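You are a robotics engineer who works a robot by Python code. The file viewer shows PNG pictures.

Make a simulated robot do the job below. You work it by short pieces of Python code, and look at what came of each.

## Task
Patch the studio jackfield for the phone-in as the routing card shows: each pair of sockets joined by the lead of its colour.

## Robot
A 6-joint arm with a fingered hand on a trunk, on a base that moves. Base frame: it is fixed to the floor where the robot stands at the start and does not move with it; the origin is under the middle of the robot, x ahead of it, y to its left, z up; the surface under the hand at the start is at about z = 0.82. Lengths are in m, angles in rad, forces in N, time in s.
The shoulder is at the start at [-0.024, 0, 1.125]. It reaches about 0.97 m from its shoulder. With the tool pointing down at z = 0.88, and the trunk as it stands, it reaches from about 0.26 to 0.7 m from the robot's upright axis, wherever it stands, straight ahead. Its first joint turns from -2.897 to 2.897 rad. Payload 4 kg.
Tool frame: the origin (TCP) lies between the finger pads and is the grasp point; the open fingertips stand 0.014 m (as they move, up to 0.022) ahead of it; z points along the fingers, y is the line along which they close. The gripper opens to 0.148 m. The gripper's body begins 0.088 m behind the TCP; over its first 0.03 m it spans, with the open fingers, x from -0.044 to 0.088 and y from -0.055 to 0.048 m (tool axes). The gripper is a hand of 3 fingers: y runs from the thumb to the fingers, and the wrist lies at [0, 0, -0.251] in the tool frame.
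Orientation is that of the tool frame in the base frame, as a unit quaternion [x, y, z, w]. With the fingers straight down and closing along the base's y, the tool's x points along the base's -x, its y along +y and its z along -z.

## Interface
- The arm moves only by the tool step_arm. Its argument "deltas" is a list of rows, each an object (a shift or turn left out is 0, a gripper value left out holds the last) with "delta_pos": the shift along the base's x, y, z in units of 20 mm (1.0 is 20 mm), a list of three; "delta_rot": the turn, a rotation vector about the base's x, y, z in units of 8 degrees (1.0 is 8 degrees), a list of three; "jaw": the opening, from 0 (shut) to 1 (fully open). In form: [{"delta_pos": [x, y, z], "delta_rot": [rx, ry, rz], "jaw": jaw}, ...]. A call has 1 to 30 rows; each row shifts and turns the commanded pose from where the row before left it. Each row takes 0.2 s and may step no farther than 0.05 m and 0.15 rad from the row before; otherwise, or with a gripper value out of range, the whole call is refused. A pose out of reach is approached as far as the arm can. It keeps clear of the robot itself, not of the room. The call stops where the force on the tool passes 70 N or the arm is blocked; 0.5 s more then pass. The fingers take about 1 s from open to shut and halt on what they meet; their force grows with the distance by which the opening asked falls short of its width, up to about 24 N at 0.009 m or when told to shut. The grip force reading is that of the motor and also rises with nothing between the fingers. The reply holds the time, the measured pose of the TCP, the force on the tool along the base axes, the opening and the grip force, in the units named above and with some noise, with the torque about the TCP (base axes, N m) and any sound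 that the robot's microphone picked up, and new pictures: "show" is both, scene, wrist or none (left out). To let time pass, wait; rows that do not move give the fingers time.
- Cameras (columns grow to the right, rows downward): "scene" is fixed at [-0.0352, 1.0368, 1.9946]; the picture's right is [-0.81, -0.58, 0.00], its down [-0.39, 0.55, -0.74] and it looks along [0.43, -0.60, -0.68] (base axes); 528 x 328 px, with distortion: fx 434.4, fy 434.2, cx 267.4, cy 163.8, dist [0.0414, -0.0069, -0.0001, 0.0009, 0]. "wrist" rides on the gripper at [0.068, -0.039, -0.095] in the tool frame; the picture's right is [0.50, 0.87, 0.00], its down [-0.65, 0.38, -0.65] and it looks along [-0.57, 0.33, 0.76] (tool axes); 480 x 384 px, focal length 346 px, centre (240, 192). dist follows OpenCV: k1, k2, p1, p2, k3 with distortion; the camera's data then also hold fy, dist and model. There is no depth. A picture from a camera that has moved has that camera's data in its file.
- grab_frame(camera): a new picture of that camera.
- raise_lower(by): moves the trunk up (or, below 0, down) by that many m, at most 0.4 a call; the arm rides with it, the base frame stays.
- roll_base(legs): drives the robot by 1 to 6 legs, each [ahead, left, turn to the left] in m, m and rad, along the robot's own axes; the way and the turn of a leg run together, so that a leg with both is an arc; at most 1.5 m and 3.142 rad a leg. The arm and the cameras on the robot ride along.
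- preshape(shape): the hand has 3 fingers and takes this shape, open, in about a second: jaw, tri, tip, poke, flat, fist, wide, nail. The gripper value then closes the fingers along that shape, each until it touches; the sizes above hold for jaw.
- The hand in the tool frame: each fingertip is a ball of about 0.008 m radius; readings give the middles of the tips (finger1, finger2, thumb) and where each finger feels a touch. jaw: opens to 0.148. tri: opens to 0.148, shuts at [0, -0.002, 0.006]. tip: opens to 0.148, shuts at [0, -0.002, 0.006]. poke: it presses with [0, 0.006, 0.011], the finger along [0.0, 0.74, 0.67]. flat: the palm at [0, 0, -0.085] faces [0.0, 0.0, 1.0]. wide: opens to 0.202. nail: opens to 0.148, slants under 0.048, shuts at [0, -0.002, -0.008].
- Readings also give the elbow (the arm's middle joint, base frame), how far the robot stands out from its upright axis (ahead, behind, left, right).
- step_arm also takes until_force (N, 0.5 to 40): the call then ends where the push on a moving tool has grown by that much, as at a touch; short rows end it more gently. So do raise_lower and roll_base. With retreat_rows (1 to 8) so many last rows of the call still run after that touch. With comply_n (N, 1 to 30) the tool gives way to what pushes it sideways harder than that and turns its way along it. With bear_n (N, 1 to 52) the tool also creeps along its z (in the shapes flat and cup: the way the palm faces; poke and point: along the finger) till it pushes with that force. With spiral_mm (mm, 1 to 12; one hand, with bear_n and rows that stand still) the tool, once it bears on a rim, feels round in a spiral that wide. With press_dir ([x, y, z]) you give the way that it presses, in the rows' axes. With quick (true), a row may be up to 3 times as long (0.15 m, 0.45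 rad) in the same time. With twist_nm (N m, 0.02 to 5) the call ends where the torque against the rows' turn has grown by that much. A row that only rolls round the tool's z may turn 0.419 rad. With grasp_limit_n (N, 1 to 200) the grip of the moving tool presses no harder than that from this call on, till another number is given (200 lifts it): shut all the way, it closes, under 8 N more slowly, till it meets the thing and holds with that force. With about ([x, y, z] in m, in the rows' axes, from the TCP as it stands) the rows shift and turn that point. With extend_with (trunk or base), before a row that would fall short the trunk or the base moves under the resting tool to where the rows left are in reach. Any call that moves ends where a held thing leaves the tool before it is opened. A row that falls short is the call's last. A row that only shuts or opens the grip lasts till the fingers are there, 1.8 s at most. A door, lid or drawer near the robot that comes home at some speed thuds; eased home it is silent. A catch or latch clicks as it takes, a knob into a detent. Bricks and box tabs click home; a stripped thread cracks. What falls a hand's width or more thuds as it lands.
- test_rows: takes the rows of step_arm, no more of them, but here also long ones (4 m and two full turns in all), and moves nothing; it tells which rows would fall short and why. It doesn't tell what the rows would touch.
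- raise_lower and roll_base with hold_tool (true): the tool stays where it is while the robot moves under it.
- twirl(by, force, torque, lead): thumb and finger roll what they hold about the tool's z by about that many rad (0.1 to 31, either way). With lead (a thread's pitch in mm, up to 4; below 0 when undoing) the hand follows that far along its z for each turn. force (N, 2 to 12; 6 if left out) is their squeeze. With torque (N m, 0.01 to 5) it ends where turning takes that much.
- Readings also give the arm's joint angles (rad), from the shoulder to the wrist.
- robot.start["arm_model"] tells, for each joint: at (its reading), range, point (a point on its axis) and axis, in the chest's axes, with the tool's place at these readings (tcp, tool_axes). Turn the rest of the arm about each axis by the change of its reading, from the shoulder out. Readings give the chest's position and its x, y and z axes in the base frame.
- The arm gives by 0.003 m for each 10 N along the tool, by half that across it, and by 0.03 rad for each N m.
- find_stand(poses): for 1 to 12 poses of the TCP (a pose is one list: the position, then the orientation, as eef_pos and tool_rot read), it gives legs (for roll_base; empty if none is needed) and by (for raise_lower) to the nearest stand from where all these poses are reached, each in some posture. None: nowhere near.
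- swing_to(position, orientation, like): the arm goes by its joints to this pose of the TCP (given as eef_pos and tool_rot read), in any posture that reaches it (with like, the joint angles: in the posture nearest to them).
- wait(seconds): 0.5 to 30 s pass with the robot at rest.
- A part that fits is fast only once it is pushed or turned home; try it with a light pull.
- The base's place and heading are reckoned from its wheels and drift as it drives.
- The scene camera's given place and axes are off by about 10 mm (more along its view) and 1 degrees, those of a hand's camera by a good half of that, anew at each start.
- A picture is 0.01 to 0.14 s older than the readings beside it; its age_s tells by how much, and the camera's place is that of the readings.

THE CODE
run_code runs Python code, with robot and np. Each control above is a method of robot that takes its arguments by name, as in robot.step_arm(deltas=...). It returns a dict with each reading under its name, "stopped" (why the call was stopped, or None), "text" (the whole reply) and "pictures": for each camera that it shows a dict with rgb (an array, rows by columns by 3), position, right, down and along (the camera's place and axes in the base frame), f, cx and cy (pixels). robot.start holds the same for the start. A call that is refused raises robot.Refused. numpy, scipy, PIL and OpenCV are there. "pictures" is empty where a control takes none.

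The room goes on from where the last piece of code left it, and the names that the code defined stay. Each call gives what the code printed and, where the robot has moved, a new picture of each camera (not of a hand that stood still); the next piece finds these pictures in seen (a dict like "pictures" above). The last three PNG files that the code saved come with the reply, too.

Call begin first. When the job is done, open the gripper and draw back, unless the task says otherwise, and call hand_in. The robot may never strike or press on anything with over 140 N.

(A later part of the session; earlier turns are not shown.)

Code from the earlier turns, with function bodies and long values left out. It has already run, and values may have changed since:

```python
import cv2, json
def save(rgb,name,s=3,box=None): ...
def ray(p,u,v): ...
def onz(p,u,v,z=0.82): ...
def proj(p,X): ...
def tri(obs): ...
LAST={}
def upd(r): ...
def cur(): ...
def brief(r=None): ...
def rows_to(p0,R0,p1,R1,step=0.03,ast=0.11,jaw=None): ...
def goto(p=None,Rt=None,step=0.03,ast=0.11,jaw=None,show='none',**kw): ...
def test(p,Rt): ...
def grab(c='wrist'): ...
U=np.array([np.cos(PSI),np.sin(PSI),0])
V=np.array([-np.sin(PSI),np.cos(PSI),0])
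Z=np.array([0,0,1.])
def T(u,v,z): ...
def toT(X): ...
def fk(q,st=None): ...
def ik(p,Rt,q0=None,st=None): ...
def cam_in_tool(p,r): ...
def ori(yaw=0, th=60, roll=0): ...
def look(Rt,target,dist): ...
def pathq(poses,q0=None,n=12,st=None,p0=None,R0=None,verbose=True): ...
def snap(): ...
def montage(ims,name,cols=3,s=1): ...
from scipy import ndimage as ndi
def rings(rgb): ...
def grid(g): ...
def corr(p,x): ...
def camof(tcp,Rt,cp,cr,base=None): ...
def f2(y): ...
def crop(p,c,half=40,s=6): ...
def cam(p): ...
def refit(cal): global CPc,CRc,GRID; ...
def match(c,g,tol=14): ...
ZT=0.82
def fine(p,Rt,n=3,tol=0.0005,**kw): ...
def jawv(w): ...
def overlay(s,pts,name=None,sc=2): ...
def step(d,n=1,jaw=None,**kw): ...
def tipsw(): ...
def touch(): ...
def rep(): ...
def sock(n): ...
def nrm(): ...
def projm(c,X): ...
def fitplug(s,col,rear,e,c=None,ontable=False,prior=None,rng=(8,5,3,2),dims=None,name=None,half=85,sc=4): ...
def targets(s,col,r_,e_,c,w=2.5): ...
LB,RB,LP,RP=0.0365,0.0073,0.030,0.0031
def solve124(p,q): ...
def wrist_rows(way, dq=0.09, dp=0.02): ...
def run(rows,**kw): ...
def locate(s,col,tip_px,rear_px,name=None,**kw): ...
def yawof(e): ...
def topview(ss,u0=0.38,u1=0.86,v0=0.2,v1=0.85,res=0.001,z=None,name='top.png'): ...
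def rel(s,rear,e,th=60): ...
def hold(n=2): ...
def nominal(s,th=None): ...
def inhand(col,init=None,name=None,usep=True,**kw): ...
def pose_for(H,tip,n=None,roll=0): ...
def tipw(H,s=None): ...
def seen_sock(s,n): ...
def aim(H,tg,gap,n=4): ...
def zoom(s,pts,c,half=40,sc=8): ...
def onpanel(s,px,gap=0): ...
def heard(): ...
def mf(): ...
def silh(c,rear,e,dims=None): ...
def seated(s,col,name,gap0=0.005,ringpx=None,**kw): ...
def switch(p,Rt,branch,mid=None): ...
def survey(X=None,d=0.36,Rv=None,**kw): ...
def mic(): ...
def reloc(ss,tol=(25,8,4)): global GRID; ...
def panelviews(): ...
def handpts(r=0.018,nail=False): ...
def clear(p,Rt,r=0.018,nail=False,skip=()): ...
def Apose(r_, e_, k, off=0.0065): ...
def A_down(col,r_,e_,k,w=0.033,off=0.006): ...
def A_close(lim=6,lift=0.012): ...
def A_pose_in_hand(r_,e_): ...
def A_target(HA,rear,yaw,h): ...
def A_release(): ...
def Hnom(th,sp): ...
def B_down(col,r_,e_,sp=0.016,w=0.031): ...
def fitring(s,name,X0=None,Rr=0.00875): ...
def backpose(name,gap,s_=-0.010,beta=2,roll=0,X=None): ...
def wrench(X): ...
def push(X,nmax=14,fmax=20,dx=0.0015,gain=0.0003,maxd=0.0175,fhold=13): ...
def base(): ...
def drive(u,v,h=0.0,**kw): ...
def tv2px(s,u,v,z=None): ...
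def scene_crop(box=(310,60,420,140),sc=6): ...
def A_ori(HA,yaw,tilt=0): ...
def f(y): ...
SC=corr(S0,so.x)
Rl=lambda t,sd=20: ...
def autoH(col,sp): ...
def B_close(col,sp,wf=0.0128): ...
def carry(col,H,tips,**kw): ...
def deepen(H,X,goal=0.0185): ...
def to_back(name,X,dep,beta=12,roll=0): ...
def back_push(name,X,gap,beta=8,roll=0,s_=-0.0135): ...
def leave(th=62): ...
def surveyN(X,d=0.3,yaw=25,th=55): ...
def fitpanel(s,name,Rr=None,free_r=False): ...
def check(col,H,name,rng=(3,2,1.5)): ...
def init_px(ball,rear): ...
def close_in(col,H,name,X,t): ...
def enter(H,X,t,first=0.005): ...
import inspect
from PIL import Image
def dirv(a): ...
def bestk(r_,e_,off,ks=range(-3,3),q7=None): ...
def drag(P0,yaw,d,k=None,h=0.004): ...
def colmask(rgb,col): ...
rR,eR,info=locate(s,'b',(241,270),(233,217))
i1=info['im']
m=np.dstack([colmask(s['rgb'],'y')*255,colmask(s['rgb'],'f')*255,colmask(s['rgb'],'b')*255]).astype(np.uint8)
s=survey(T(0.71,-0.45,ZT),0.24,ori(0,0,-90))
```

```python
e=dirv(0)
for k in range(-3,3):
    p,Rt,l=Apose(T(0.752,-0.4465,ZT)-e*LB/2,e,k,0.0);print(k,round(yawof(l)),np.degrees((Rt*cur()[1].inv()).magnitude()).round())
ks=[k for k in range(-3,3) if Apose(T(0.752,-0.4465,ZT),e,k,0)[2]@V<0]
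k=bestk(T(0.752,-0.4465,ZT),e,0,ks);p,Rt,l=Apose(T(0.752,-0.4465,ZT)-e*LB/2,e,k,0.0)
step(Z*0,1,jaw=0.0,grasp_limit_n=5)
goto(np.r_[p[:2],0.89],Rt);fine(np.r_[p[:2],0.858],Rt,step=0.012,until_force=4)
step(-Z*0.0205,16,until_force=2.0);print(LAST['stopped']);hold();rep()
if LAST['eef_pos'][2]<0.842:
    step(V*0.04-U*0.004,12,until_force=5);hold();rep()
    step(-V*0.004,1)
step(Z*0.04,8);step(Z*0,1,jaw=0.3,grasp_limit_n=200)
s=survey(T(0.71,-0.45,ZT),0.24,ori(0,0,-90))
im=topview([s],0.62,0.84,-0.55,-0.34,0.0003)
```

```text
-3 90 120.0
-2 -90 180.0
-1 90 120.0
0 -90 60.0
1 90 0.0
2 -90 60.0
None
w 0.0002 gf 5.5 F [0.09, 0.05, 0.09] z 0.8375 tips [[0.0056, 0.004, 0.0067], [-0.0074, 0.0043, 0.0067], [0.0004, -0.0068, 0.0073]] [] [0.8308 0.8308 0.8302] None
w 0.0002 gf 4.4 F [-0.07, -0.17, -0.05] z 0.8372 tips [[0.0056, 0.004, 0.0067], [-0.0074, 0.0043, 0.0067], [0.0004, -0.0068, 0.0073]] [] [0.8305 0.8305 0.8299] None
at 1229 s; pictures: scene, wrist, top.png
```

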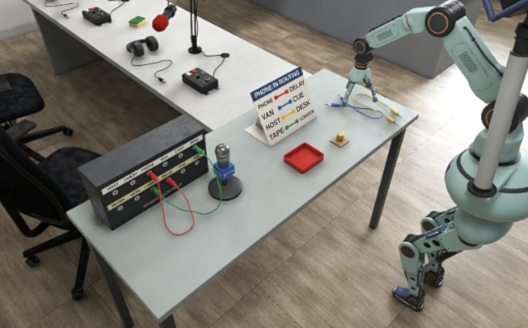

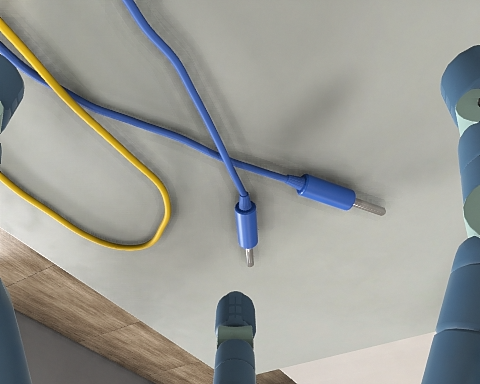

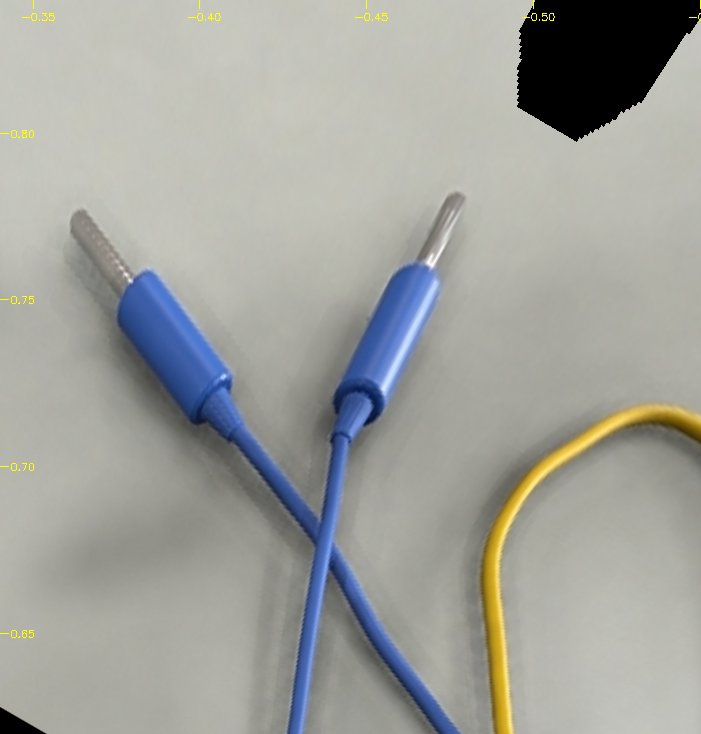

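```python
rR,eR,info=locate(s,'b',(250,266),(245,208))
r_,e_=A_down('b',rR,eR,1)
```

```text
rear [ 0.7154 -0.4453  0.8273] yaw -25.7 len 0.0664 60 0.33
[ 0.714  -0.4459  0.8273] -25.775935863514412 54 0.46
w 0.0328 gf 0.1 F [0.3, -0.6, 0.2] z 0.8199 tips [[0.0205, 0.0124, -0.0071], [-0.0218, 0.0118, -0.0084], [0.0006, -0.0236, -0.0085]] ['touch: [[0.0175, 0.0082, 0.001], -, -]'] [0.827  0.8283 0.8284] stopped in row 14: the force on the tool changed by as much as was asked; the commanded pose now lies on the row's line, as far along as the tool got
at 1243 s; pictures: scene, wrist, a.png
```

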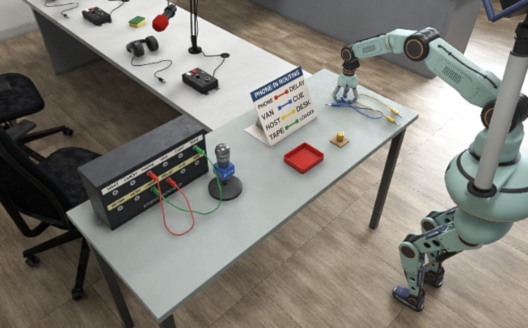

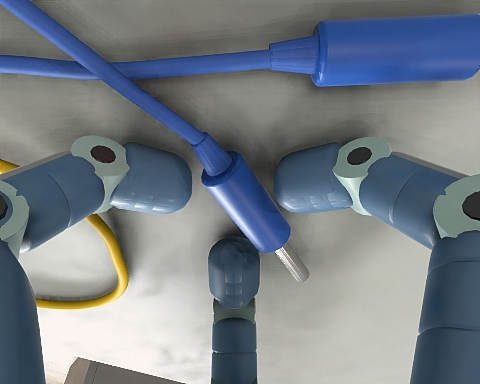

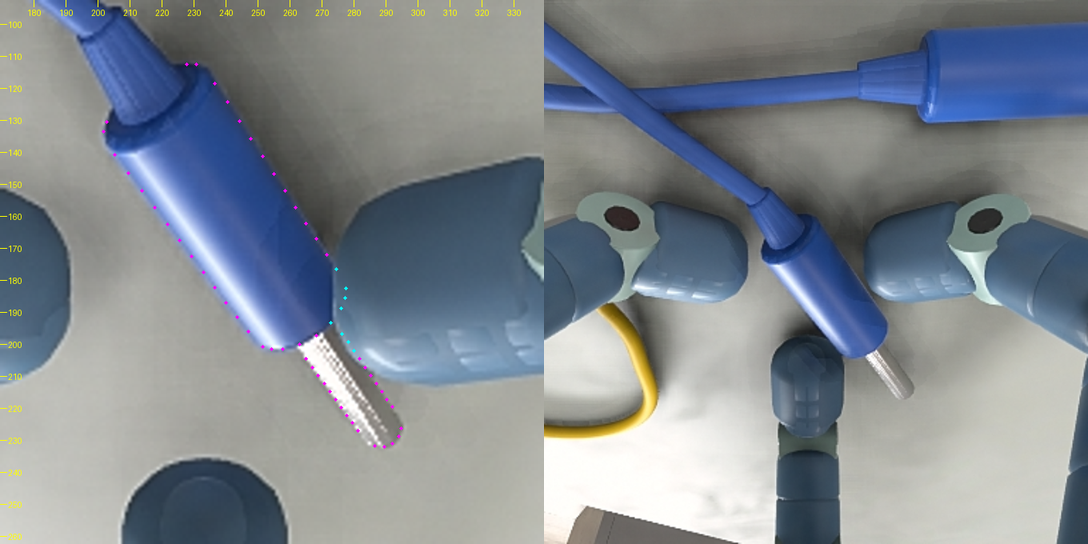

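```python
HA=A_pose_in_hand(r_,e_)
A_close(6,0.012);print(HA)
```

```text
w 0.0171 gf 5.9 F [0.17, 0.1, 0.99] z 0.8183 tips [[0.0142, 0.0072, -0.009], [-0.014, 0.0061, -0.0098], [-0.0001, -0.0144, -0.0087]] ['touch: [[0.009, 0.0044, -0.0085], [-0.0085, 0.0075, -0.0075], [0.003, -0.013, -0.0094]]'] [0.8273 0.8281 0.827 ] None
w 0.0158 gf 6.3 F [0.01, 0.44, -0.37] z 0.8302 tips [[0.0142, 0.0072, -0.009], [-0.0126, 0.0055, -0.0088], [-0.0001, -0.0144, -0.0087]] ['touch: [[0.0092, 0.0042, -0.0092], [-0.009, 0.0065, -0.0083], [0.0036, -0.0132, -0.0092]]'] [0.8392 0.839  0.8389] None
(array([ 0.0152, -0.0139, -0.008 ]), array([-0.5012,  0.8654,  0.    ]))
at 1248 s; pictures: scene, wrist, a.png
```

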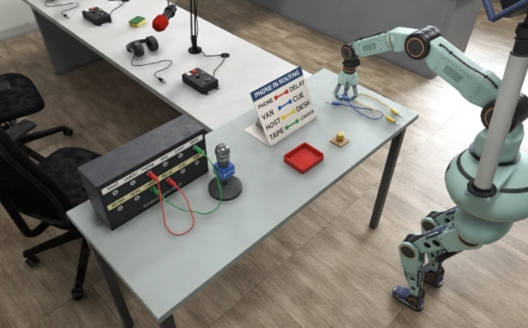

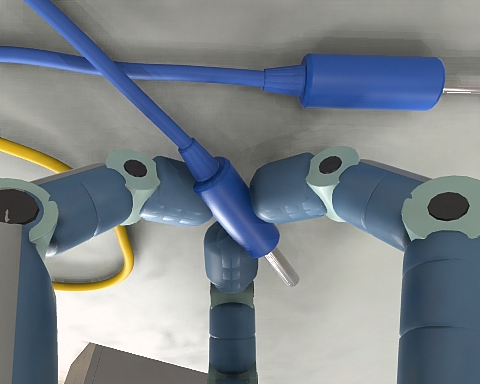

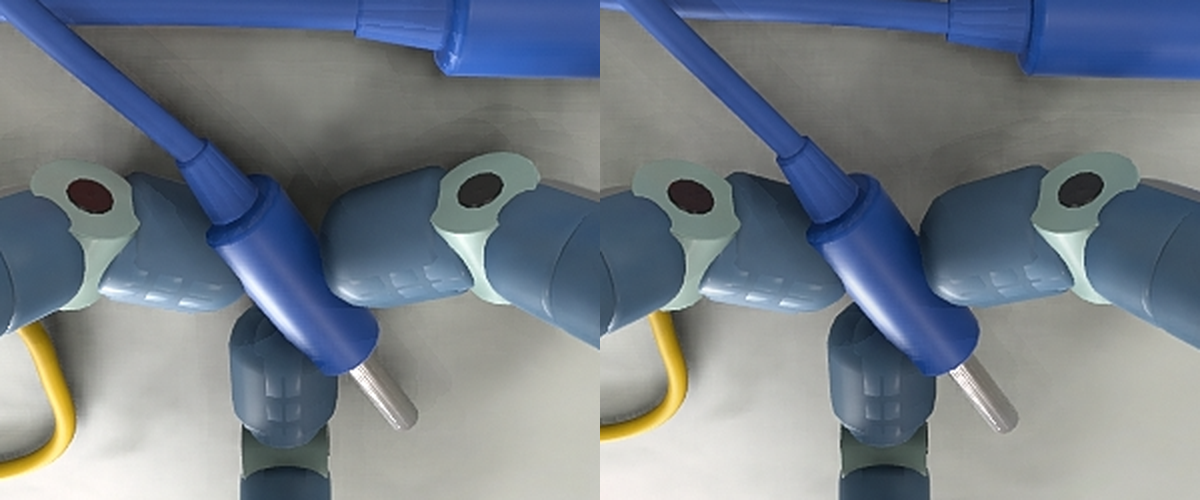

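```python
step(Z*0,1,jaw=0.0,grasp_limit_n=10);hold();rep()
Rt=cur()[1]
goto(T(0.71,-0.46,0.92),Rt,step=0.006);goto(T(0.65,-0.50,1.03),Rt,step=0.008);hold();rep()
ims=[snap()['rgb']];sc=[scene_crop((315,55,425,135),5)]
goto(T(0.61,-0.51,1.13),Rt,step=0.005);hold();rep();ims.append(snap()['rgb']);sc.append(scene_crop((315,55,425,135),5))
montage(ims,'a.png',2);montage(sc,'b.png',2)
```

```text
w 0.0144 gf 10.3 F [-0.24, -0.28, -0.15] z 0.8302 tips [[0.0138, 0.0075, -0.0096], [-0.0108, 0.0038, -0.0088], [-0.0001, -0.0132, -0.0099]] ['touch: [[0.0087, 0.0044, -0.0092], [-0.0068, 0.0049, -0.0084], [0.0024, -0.0106, -0.0097]]'] [0.8398 0.839  0.8401] None
w 0.0136 gf 9.8 F [-0.1, 0.04, -0.26] z 1.03 tips [[0.0128, 0.0075, -0.0093], [-0.0111, 0.0034, -0.0101], [-0.0001, -0.0132, -0.0099]] ['touch: [[0.0095, 0.0049, -0.009], [-0.007, 0.0037, -0.0076], [0.0033, -0.0098, -0.0088]]'] [1.0393 1.0401 1.0399] None
w 0.0126 gf 10.4 F [0.23, -0.38, -0.28] z 1.1282 tips [[0.0139, 0.0077, -0.008], [-0.01, 0.0034, -0.0107], [-0.0001, -0.0125, -0.01]] ['touch: [[0.0087, 0.0044, -0.0089], [-0.0055, 0.0039, -0.0073], [0.0035, -0.0104, -0.0076]]'] [1.1362 1.1389 1.1382] None
at 1265 s; pictures: scene, wrist, a.png, b.png
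```

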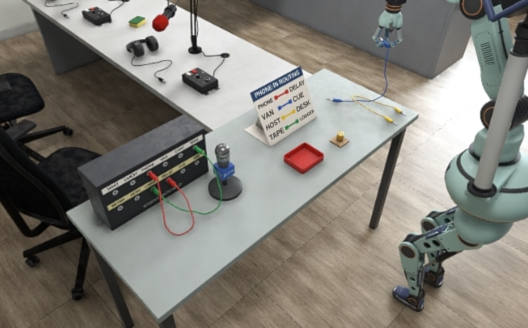

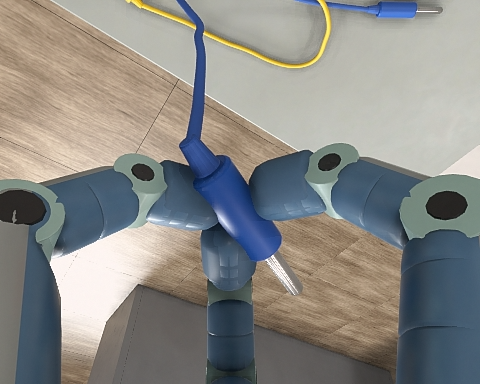

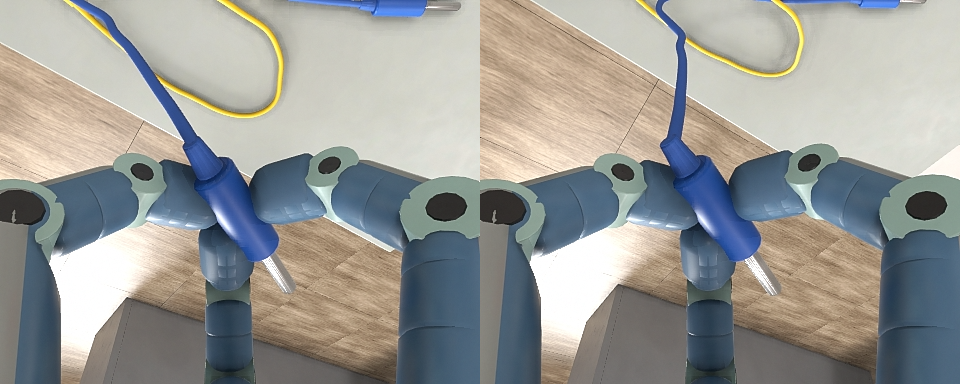

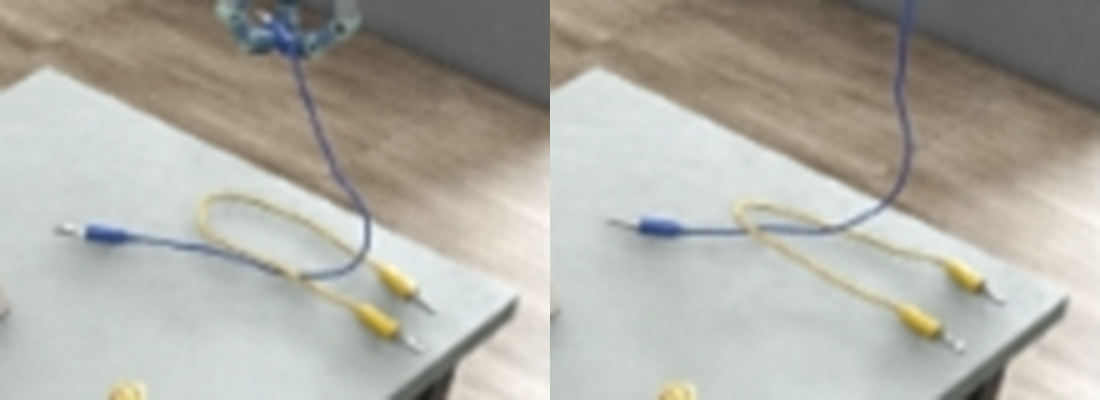

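```python
print(pathq([(T(0.58,-0.51,1.22),A_ori(HA,-15,8)),(T(0.60,-0.48,1.37),A_ori(HA,0,22))]))
goto(T(0.58,-0.51,1.19),A_ori(HA,-15,6),step=0.004);hold();rep()
sc=[scene_crop((315,35,425,135),4)]
goto(T(0.59,-0.51,1.25),A_ori(HA,-10,10),step=0.004);hold();rep();sc.append(scene_crop((315,35,425,135),4))
montage(sc,'b.png',2)
```

```text
[ 0.58 -0.51  1.22] q [ 0.24  0.17  0.    1.39  0.06  1.31 -0.49] min|q6| 1.29 margin 0.69 err 0.0000 jump 0.02
[ 0.6  -0.48  1.37] q [ 0.19  0.11  0.    1.09  0.09  1.44 -0.69] min|q6| 1.32 margin 0.57 err 0.0000 jump 0.03
(np.True_, array([ 0.1926,  0.1056,  0.    ,  1.0878,  0.0911,  1.4392, -0.6938]))
w 0.0126 gf 10.4 F [-0.3, -0.02, -0.47] z 1.1887 tips [[0.0148, 0.0072, -0.0081], [-0.0087, 0.0027, -0.0109], [-0.0001, -0.0125, -0.01]] ['touch: [[0.0102, 0.0037, -0.0096], [-0.0049, 0.0032, -0.0087], [0.0028, -0.0103, -0.0081]]'] [1.1972 1.2    1.1974] None
w 0.0125 gf 9.8 F [0.38, -0.04, -0.54] z 1.2506 tips [[0.0154, 0.0073, -0.008], [-0.0091, 0.0029, -0.0109], [-0.0001, -0.0125, -0.01]] ['touch: [[0.0092, 0.0038, -0.0087], [-0.0058, 0.0043, -0.0095], [0.0023, -0.0094, -0.0087]]'] [1.2587 1.2624 1.2584] None
at 1274 s; pictures: scene, wrist, b.png
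```

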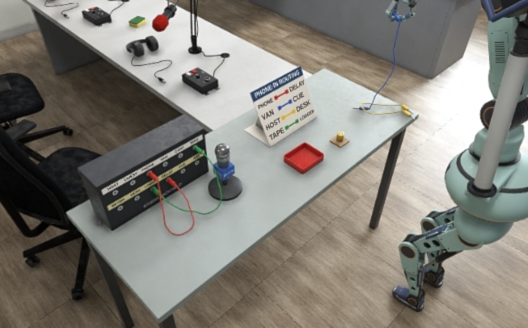

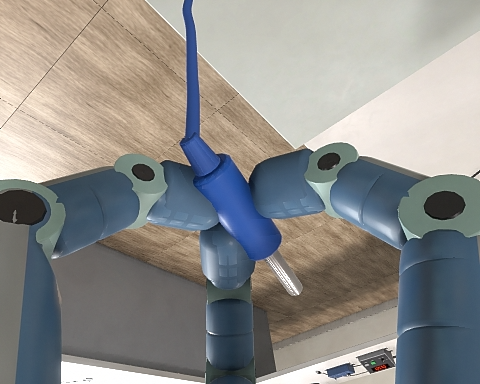

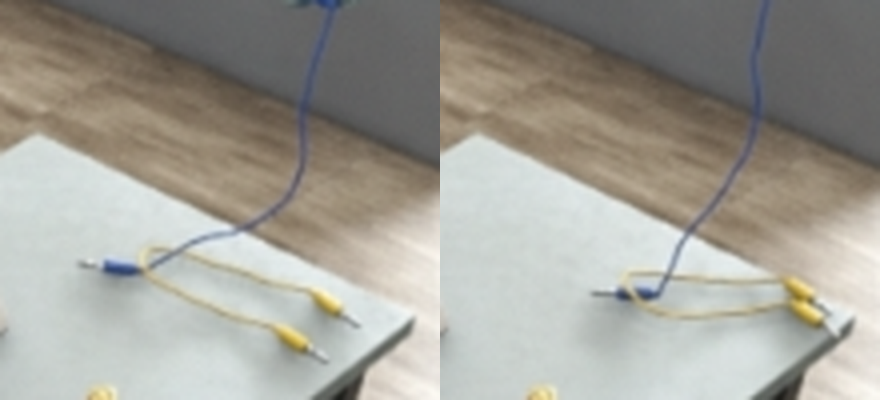

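```python
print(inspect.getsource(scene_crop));print(type(SC))
fr=[robot.grab_frame(camera='scene') for i in range(6)]
def getrgb(f):
    return f['pictures']['scene']['rgb'] if 'pictures' in f else f['rgb']
avg=np.mean([getrgb(f).astype(float) for f in fr],0).astype(np.uint8)
def scenetop(avg,u0=0.38,u1=0.80,v0=-0.68,v1=-0.30,res=0.0006,z=None):
    z=z or ZT+0.005
    us=np.arange(u1,u0,-res);vs=np.arange(v1,v0,-res);X=us[:,None,None]*U+vs[None,:,None]*V+z*Z
    uv=projm(SC,X.reshape(-1,3)).reshape(len(us),len(vs),2).astype(np.float32)
    out=cv2.remap(avg,uv[...,0],uv[...,1],cv2.INTER_CUBIC)
    for u in np.arange(np.ceil(u0*20)/20,u1,0.05):
        y=int((u1-u)/res);cv2.line(out,(0,y),(8,y),(255,0,0));cv2.putText(out,'%.2f'%u,(10,y+4),0,0.35,(255,0,0))
    for v in np.arange(np.ceil(v0*20)/20,v1,0.05):
        x=int((v1-v)/res);cv2.line(out,(x,0),(x,8),(255,0,0));cv2.putText(out,'%.2f'%v,(x-12,20),0,0.35,(255,0,0))
    return out
Image.fromarray(scenetop(avg)).save('top.png')
Image.fromarray(cv2.resize(avg[85:130,345:425],None,fx=12,fy=12,interpolation=cv2.INTER_CUBIC)).save('b.png')
```

```text
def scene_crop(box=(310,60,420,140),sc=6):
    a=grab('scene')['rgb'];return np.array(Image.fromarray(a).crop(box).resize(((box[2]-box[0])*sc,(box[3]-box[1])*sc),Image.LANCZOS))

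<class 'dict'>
at 1274 s; pictures: top.png, b.png
```

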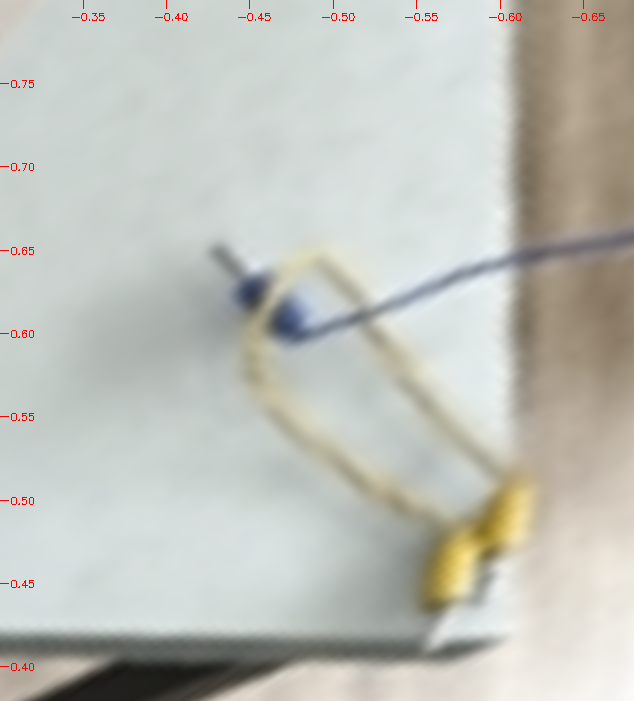

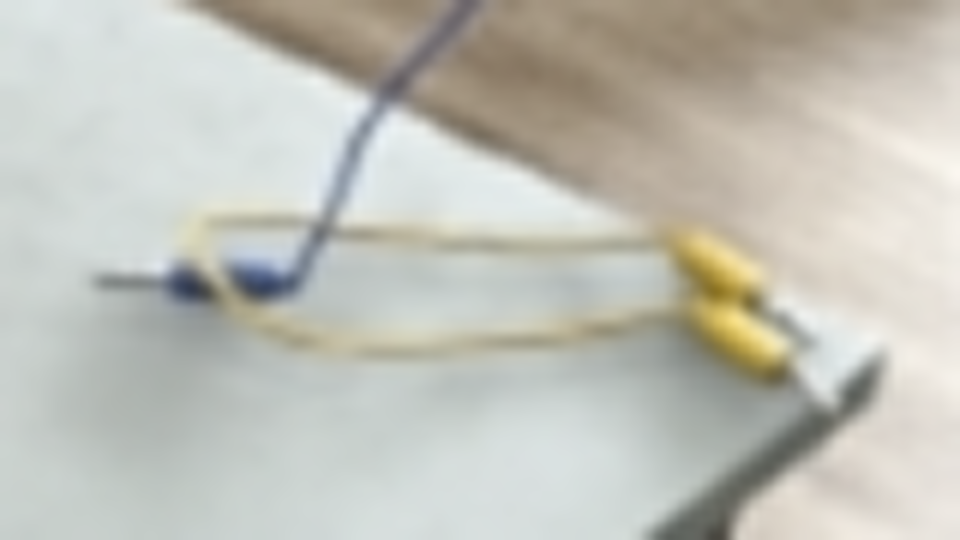

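```python
W=[(T(0.65,-0.45,1.245),A_ori(HA,-5,16)),(T(0.70,-0.40,1.245),A_ori(HA,0,22)),(T(0.72,-0.37,1.28),A_ori(HA,0,28)),(T(0.70,-0.37,1.36),A_ori(HA,0,30))]
print(pathq(W))
def savg(n=4):return np.mean([grab('scene')['rgb'].astype(float) for i in range(n)],0).astype(np.uint8)
sc=[]
for w in W[:2]:
    goto(*w,step=0.004,ast=0.03);hold();rep();sc.append(cv2.resize(savg()[75:135,325:425],None,fx=7,fy=7,interpolation=cv2.INTER_CUBIC))
montage(sc,'b.png',2)
```

```text
[ 0.65  -0.45   1.245] q [ 0.09  0.25  0.    1.22  0.04  1.26 -0.52] min|q6| 1.26 margin 0.65 err 0.0000 jump 0.01
[ 0.7   -0.4    1.245] q [-0.01  0.32  0.    1.13 -0.01  1.17 -0.5 ] min|q6| 1.17 margin 0.76 err 0.0000 jump 0.01
[ 0.72 -0.37  1.28] q [-0.07  0.33  0.    1.06 -0.05  1.14 -0.43] min|q6| 1.14 margin 0.84 err 0.0000 jump 0.01
[ 0.7  -0.37  1.36] q [-0.08  0.3   0.    0.87 -0.06  1.31 -0.44] min|q6| 1.15 margin 0.69 err 0.0000 jump 0.02
(np.True_, array([-0.0789,  0.3017,  0.    ,  0.8712, -0.0558,  1.3145, -0.4379]))
w 0.0127 gf 10.4 F [0.09, 0.21, -0.39] z 1.2447 tips [[0.0157, 0.0065, -0.0083], [-0.0087, 0.0035, -0.0118], [-0.0001, -0.0125, -0.01]] ['touch: [[0.0106, 0.0037, -0.0087], [-0.0058, 0.0041, -0.0086], [0.0029, -0.0101, -0.0094]]'] [1.2525 1.2579 1.2512] None
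w 0.0126 gf 10.2 F [-0.34, 0.2, -0.28] z 1.2426 tips [[0.0142, 0.0077, -0.0078], [-0.0085, 0.0018, -0.0121], [-0.0001, -0.0125, -0.01]] ['touch: [[0.0104, 0.0038, -0.0092], [-0.0054, 0.0041, -0.0097], [0.0022, -0.01, -0.008]]'] [1.2496 1.256  1.2479] None
at 1285 s; pictures: scene, wrist, b.png
```

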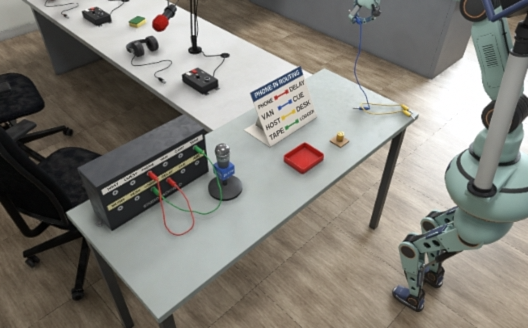

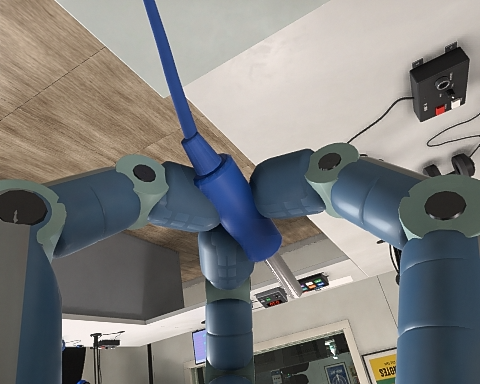

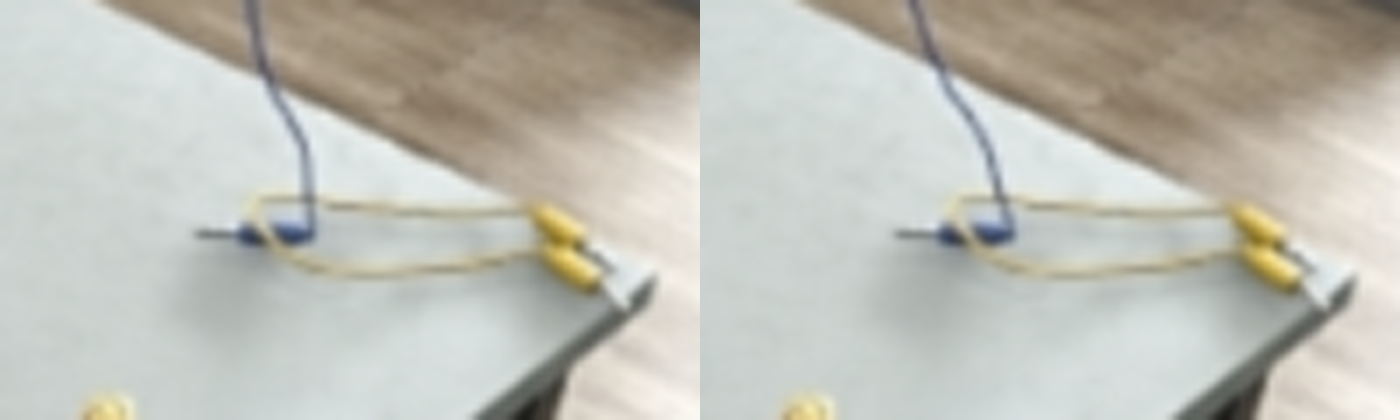

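```python
sc=[]
for w in [(T(0.72,-0.375,1.26),A_ori(HA,0,26)),(T(0.73,-0.365,1.28),A_ori(HA,0,28))]:
    goto(*w,step=0.002,ast=0.02);hold();rep();sc.append(cv2.resize(savg()[75:135,325:425],None,fx=7,fy=7,interpolation=cv2.INTER_CUBIC))
montage(sc,'b.png',2)
```

```text
w 0.0127 gf 9.8 F [-0.1, 0.04, -0.45] z 1.2609 tips [[0.0142, 0.0077, -0.0078], [-0.0086, 0.0028, -0.0124], [-0.0001, -0.0125, -0.01]] ['touch: [[0.0102, 0.0037, -0.0093], [-0.0053, 0.0033, -0.0092], [0.0021, -0.0098, -0.0093]]'] [1.2678 1.275  1.2652] None
w 0.0127 gf 9.9 F [0.14, -0.45, -0.3] z 1.2793 tips [[0.0142, 0.0077, -0.0078], [-0.0086, 0.0028, -0.0124], [-0.0001, -0.0125, -0.01]] ['touch: [[0.0103, 0.0035, -0.0089], [-0.0053, 0.0046, -0.0091], [0.0021, -0.0097, -0.0094]]'] [1.286  1.2934 1.283 ] None
at 1297 s; pictures: scene, wrist, b.png
```

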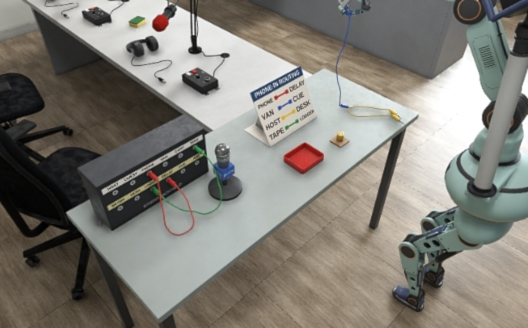

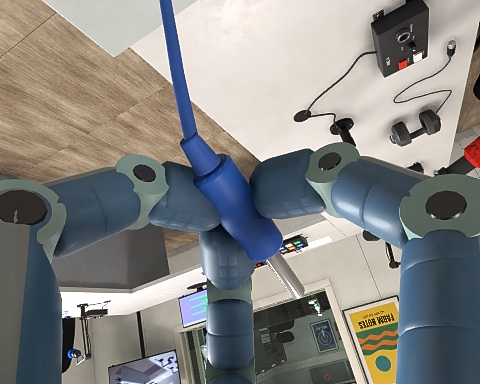

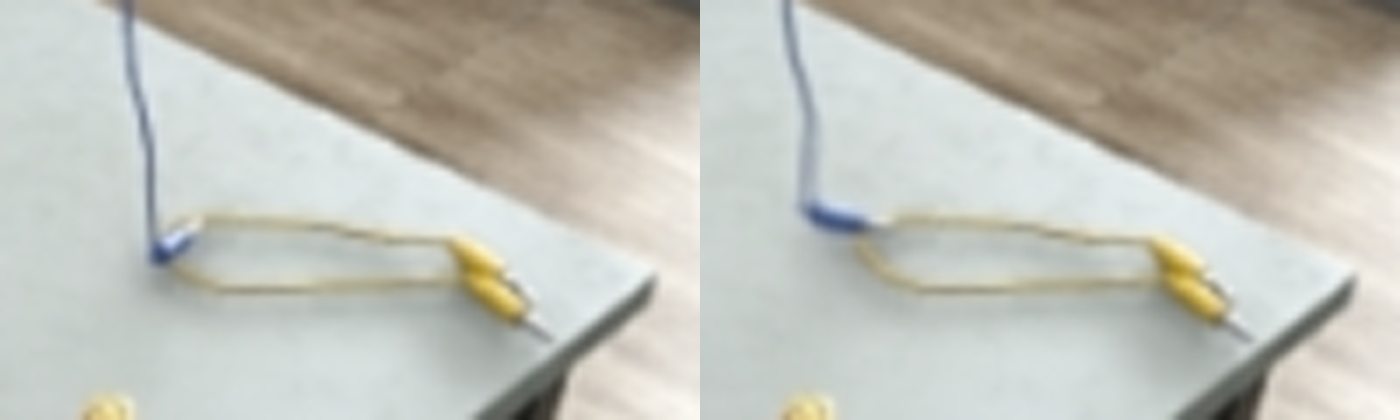

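```python
sc=[]
for w in [(T(0.72,-0.365,1.31),A_ori(HA,0,28)),(T(0.70,-0.37,1.37),A_ori(HA,0,28))]:
    goto(*w,step=0.003,ast=0.02);hold();rep();sc.append(cv2.resize(savg()[65:135,315:425],None,fx=6,fy=6,interpolation=cv2.INTER_CUBIC))
montage(sc,'b.png',2)
```

```text
w 0.0127 gf 9.9 F [-0.19, -0.04, -0.53] z 1.3105 tips [[0.0142, 0.0077, -0.0078], [-0.0086, 0.0028, -0.0124], [-0.0001, -0.0125, -0.01]] ['touch: [[0.0103, 0.0041, -0.009], [-0.0044, 0.0037, -0.0088], [0.0028, -0.0102, -0.0089]]'] [1.3171 1.3246 1.3143] None
w 0.0124 gf 10.4 F [0.32, 0.08, -0.41] z 1.3699 tips [[0.0142, 0.0077, -0.0078], [-0.0094, 0.0027, -0.0113], [-0.0001, -0.0125, -0.01]] ['touch: [[0.0107, 0.0037, -0.0089], [-0.0057, 0.0029, -0.0104], [0.0028, -0.0108, -0.0093]]'] [1.3766 1.3832 1.3737] None
at 1308 s; pictures: scene, wrist, b.png
```

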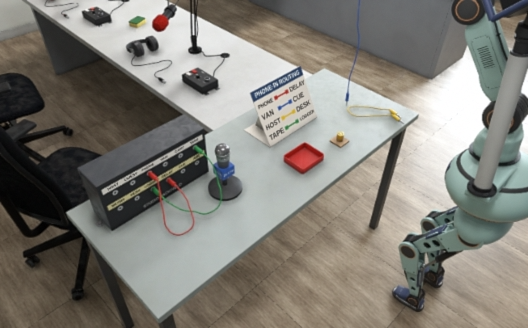

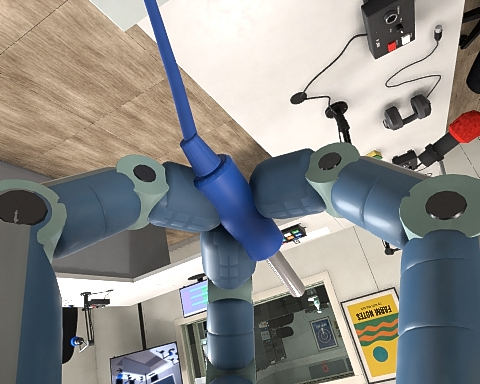

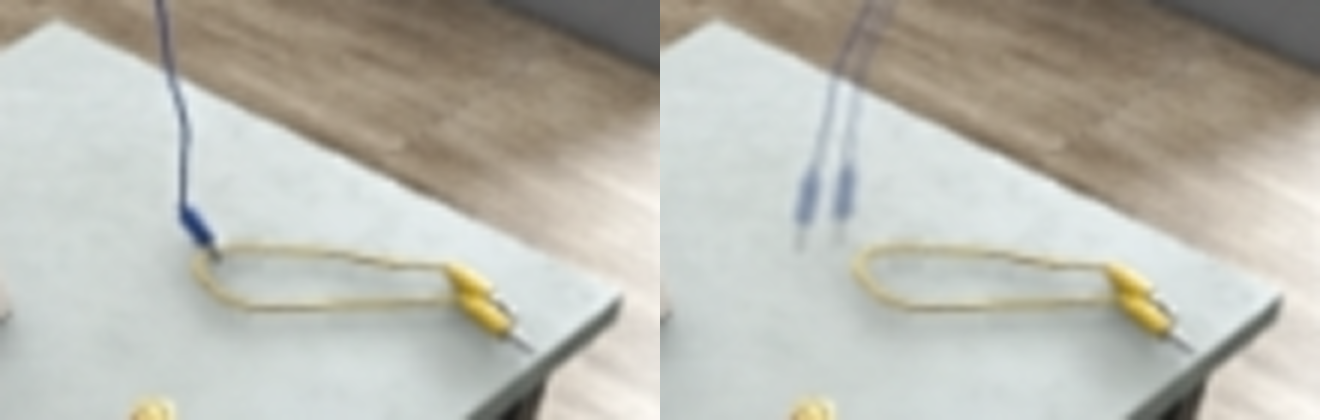

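```python
goto(T(0.56,-0.41,1.375),A_ori(HA,0,22),step=0.006,ast=0.03);upd(robot.wait(seconds=2));rep()
drive(0.05,0.05,until_force=15);rep()
drive(0.07,0.50,until_force=15);rep();print(toT(cur()[0]))
```

```text
w 0.0125 gf 9.7 F [0.14, 0.07, -0.46] z 1.3747 tips [[0.0142, 0.0077, -0.0078], [-0.0085, 0.002, -0.0119], [-0.0001, -0.0125, -0.01]] ['touch: [[0.0104, 0.004, -0.0085], [-0.0053, 0.0038, -0.0093], [0.0014, -0.0097, -0.0092]]'] [1.3817 1.388  1.3799] None
base (array([0.0549, 0.0543]), -0.004999999999999977) None []
w 0.0125 gf 10.0 F [0.1, 0.4, -0.5] z 1.3738 tips [[0.0142, 0.0077, -0.0078], [-0.0085, 0.002, -0.0119], [-0.0001, -0.0125, -0.01]] ['touch: [[0.0097, 0.0041, -0.0085], [-0.0046, 0.0038, -0.0093], [0.002, -0.0101, -0.0091]]'] [1.3808 1.3871 1.379 ] None
base (array([0.0722, 0.492 ]), 0.0020000000000000018) None []
w 0.0128 gf 10.4 F [0.0, -0.1, -0.5] z 1.3748 tips [[0.0133, 0.0064, -0.0081], [-0.0087, 0.0016, -0.0124], [-0.0001, -0.0125, -0.01]] ['touch: [[0.0103, 0.0054, -0.0092], [-0.0065, 0.0043, -0.0106], [0.003, -0.0093, -0.0093]]'] [1.3819 1.3885 1.38  ] None
[0.5485 0.492  1.3748]
at 1339 s; pictures: scene, wrist
```

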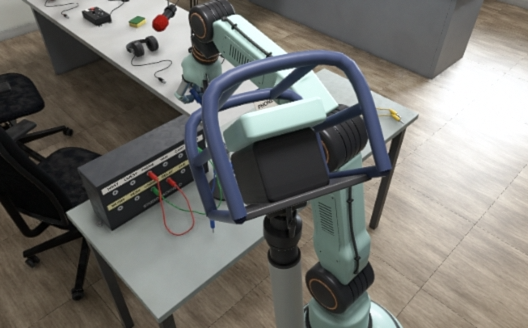

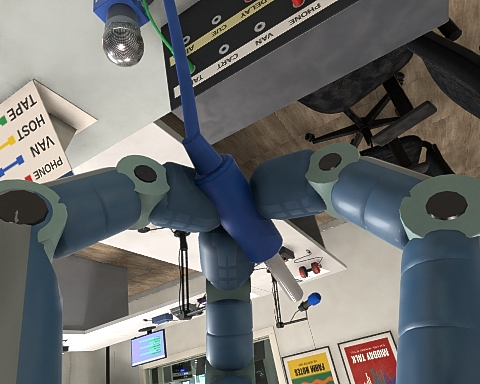

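```python
W=[(T(0.57,0.68,1.375),Rl(25,10)),(T(0.735,0.68,1.335),Rl(35)),(T(0.735,0.68,1.30),Rl(35)),(T(0.66,0.68,1.255),Rl(30)),(T(0.60,0.68,1.19),Rl(25)),(T(0.59,0.63,1.11),Rl(18)),(T(0.60,0.605,1.02),Rl(10)),(T(0.62,0.60,0.94),Rl(3,12)),A_target(HA,T(0.66,0.635,0),0,0.05)]
print(pathq(W))
for w in W[:2]:goto(*w,step=0.008,ast=0.035)
upd(robot.wait(seconds=6));rep()
Image.fromarray(scene_crop((60,110,260,320),4)).save('b.png')
```

```text
[0.57  0.68  1.375] q [-0.39  0.07  0.    1.15 -0.06  1.32 -0.11] min|q6| 1.32 margin 0.61 err 0.0000 jump 0.04
[0.735 0.68  1.335] q [-0.23  0.4   0.    0.87  0.14  1.07 -0.22] min|q6| 1.07 margin 0.71 err 0.0000 jump 0.04
[0.735 0.68  1.3  ] q [-0.23  0.37  0.    1.03  0.15  0.95 -0.24] min|q6| 0.95 margin 0.85 err 0.0000 jump 0.01
[0.66  0.68  1.255] q [-0.24  0.18  0.    1.4   0.19  0.84 -0.28] min|q6| 0.84 margin 1.03 err 0.0000 jump 0.04
[0.6  0.68 1.19] q [-0.26  0.09  0.    1.69  0.25  0.73 -0.35] min|q6| 0.73 margin 0.88 err 0.0000 jump 0.03
[0.59 0.63 1.11] q [-0.12  0.17  0.    1.79  0.42  0.73 -0.62] min|q6| 0.72 margin 0.78 err 0.0000 jump 0.02
[0.6   0.605 1.02 ] q [-0.05  0.37  0.    1.74  0.49  0.76 -0.78] min|q6| 0.73 margin 0.78 err 0.0000 jump 0.02
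[0.62 0.6  0.94] q [-0.09  0.59  0.    1.57  0.27  0.8  -0.61] min|q6| 0.76 margin 0.84 err 0.0000 jump 0.02
[0.6796 0.6289 0.87  ] q [-0.21  0.9   0.    1.15 -0.03  0.96 -0.3 ] min|q6| 0.80 margin 1.03 err 0.0000 jump 0.04
(np.True_, array([-0.2076,  0.8982,  0.    ,  1.1531, -0.0329,  0.9605, -0.2982]))
w 0.0121 gf 10.2 F [0.07, -0.02, -0.61] z 1.332 tips [[0.0156, 0.0068, -0.0086], [-0.0087, 0.0016, -0.0124], [-0.0004, -0.0117, -0.0107]] ['touch: [[0.01, 0.0043, -0.0096], [-0.0049, 0.0038, -0.0103], [0.0024, -0.0094, -0.0086]]'] [1.3434 1.3423 1.3328] None
at 1357 s; pictures: scene, wrist, b.png
```

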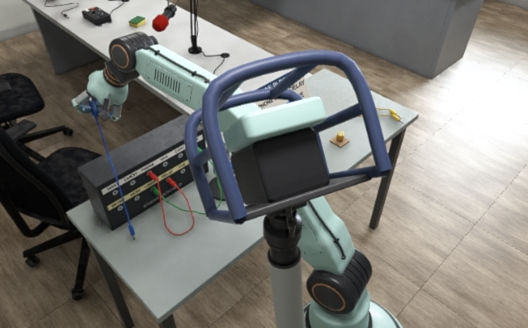

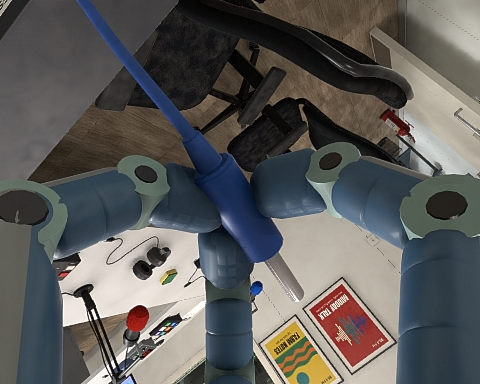

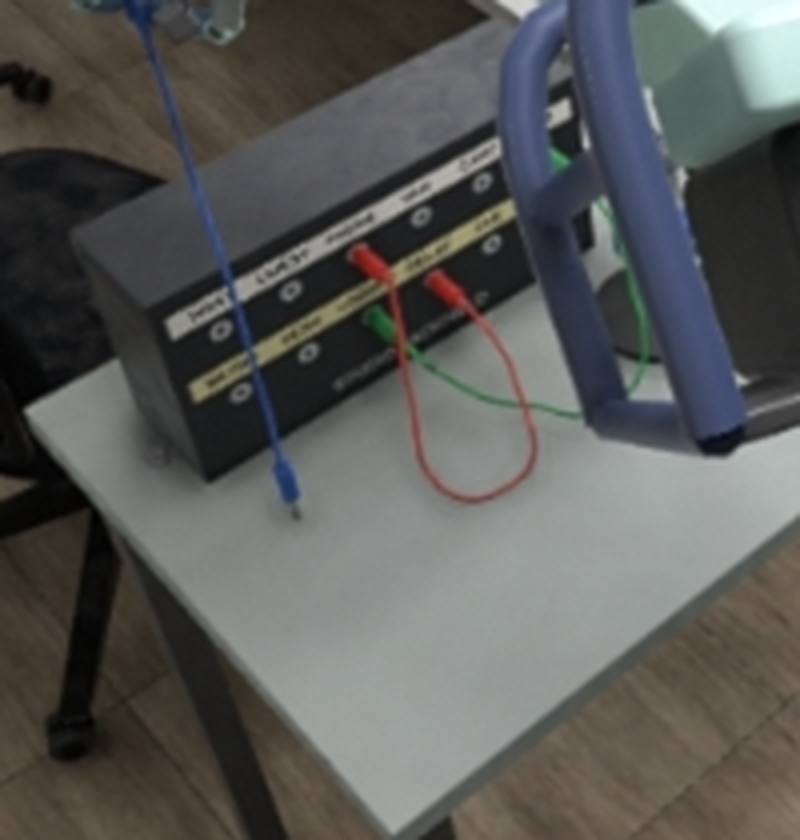

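```python
sc=[]
for i,w in enumerate(W[2:6]):
    goto(*w,step=0.005,ast=0.03);hold();sc.append(scene_crop((70,150,230,310),3))
rep();montage(sc,'b.png',2)
```

```text
w 0.0125 gf 9.7 F [-0.26, 0.16, -0.34] z 1.1096 tips [[0.0154, 0.007, -0.0088], [-0.0094, 0.0009, -0.0126], [-0.0004, -0.0117, -0.0107]] ['touch: [[0.0113, 0.004, -0.0091], [-0.0055, 0.0027, -0.0097], [0.002, -0.0101, -0.0101]]'] [1.1226 1.1199 1.1142] None
at 1376 s; pictures: scene, wrist, b.png
```

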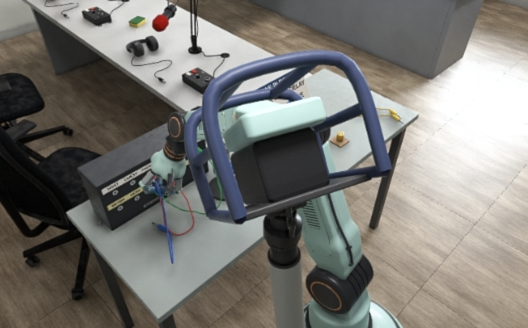

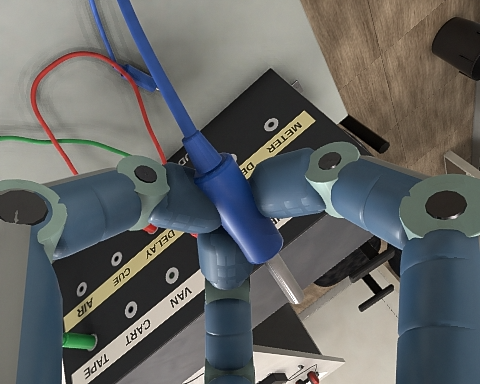

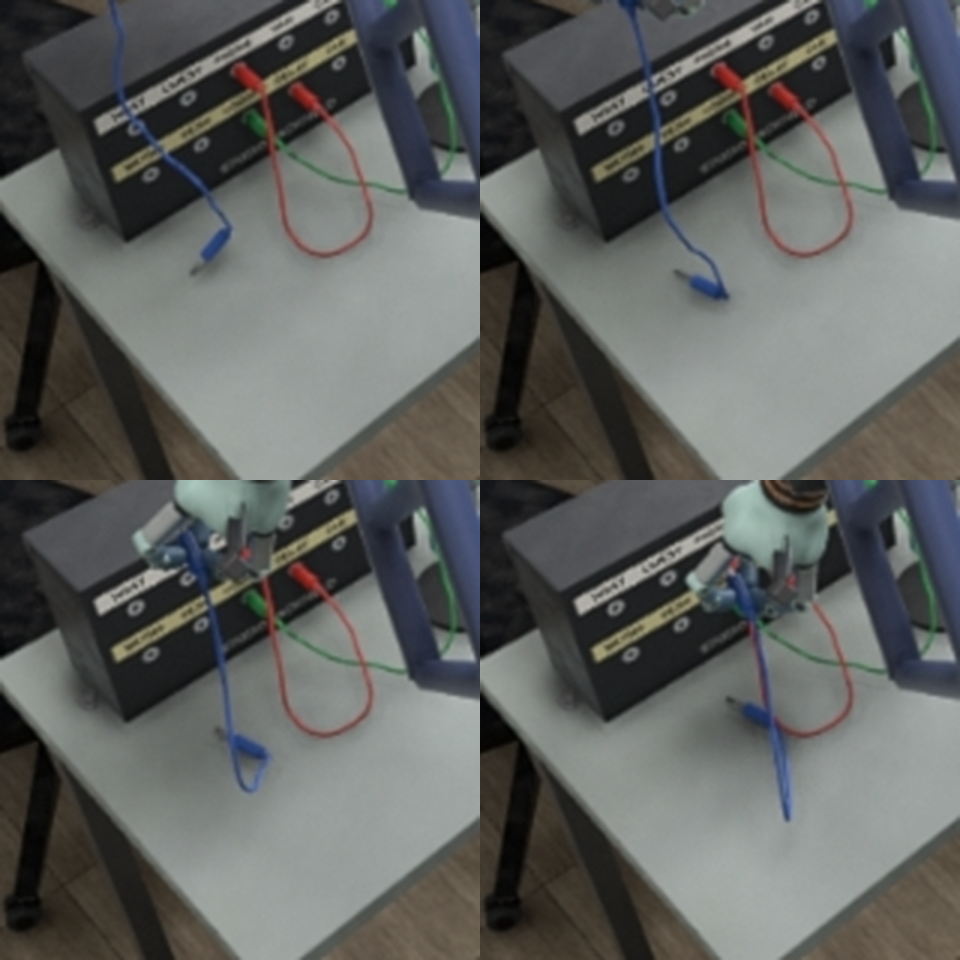

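```python
s=snap();im0=topview([s],0.45,0.82,0.42,0.80,0.0008,name=None)
W2=[(T(0.595,0.675,1.08),Rl(15,0)),(T(0.605,0.70,1.01),Rl(10,-15)),(T(0.62,0.71,0.94),Rl(3,-10))]
print(pathq(W2))
sc=[]
for w in W2:
    goto(*w,step=0.005,ast=0.04);hold();sc.append(scene_crop((70,150,230,310),3))
rep();montage(sc+[cv2.resize(im0,(480,480))],'b.png',2)
```

```text
[0.595 0.675 1.08 ] q [-0.38  0.31  0.    1.63 -0.19  0.85 -0.05] min|q6| 0.72 margin 0.79 err 0.0000 jump 0.06
[0.605 0.7   1.01 ] q [-0.5   0.56  0.    1.44 -0.44  1.04  0.17] min|q6| 0.86 margin 0.95 err 0.0000 jump 0.03
[0.62 0.71 0.94] q [-0.44  0.73  0.    1.31 -0.28  1.03  0.06] min|q6| 1.03 margin 0.97 err 0.0000 jump 0.02
(np.True_, array([-0.4399,  0.7287,  0.    ,  1.3067, -0.2768,  1.0302,  0.0581]))
w 0.0122 gf 9.9 F [0.21, -0.06, -0.25] z 0.9402 tips [[0.0154, 0.007, -0.0088], [-0.0084, 0.0019, -0.0119], [-0.0004, -0.0117, -0.0107]] ['touch: [[0.0107, 0.0035, -0.0087], [-0.0048, 0.0042, -0.0102], [0.0016, -0.0099, -0.009]]'] [0.9458 0.9533 0.9513] None
at 1388 s; pictures: scene, wrist, b.png
```

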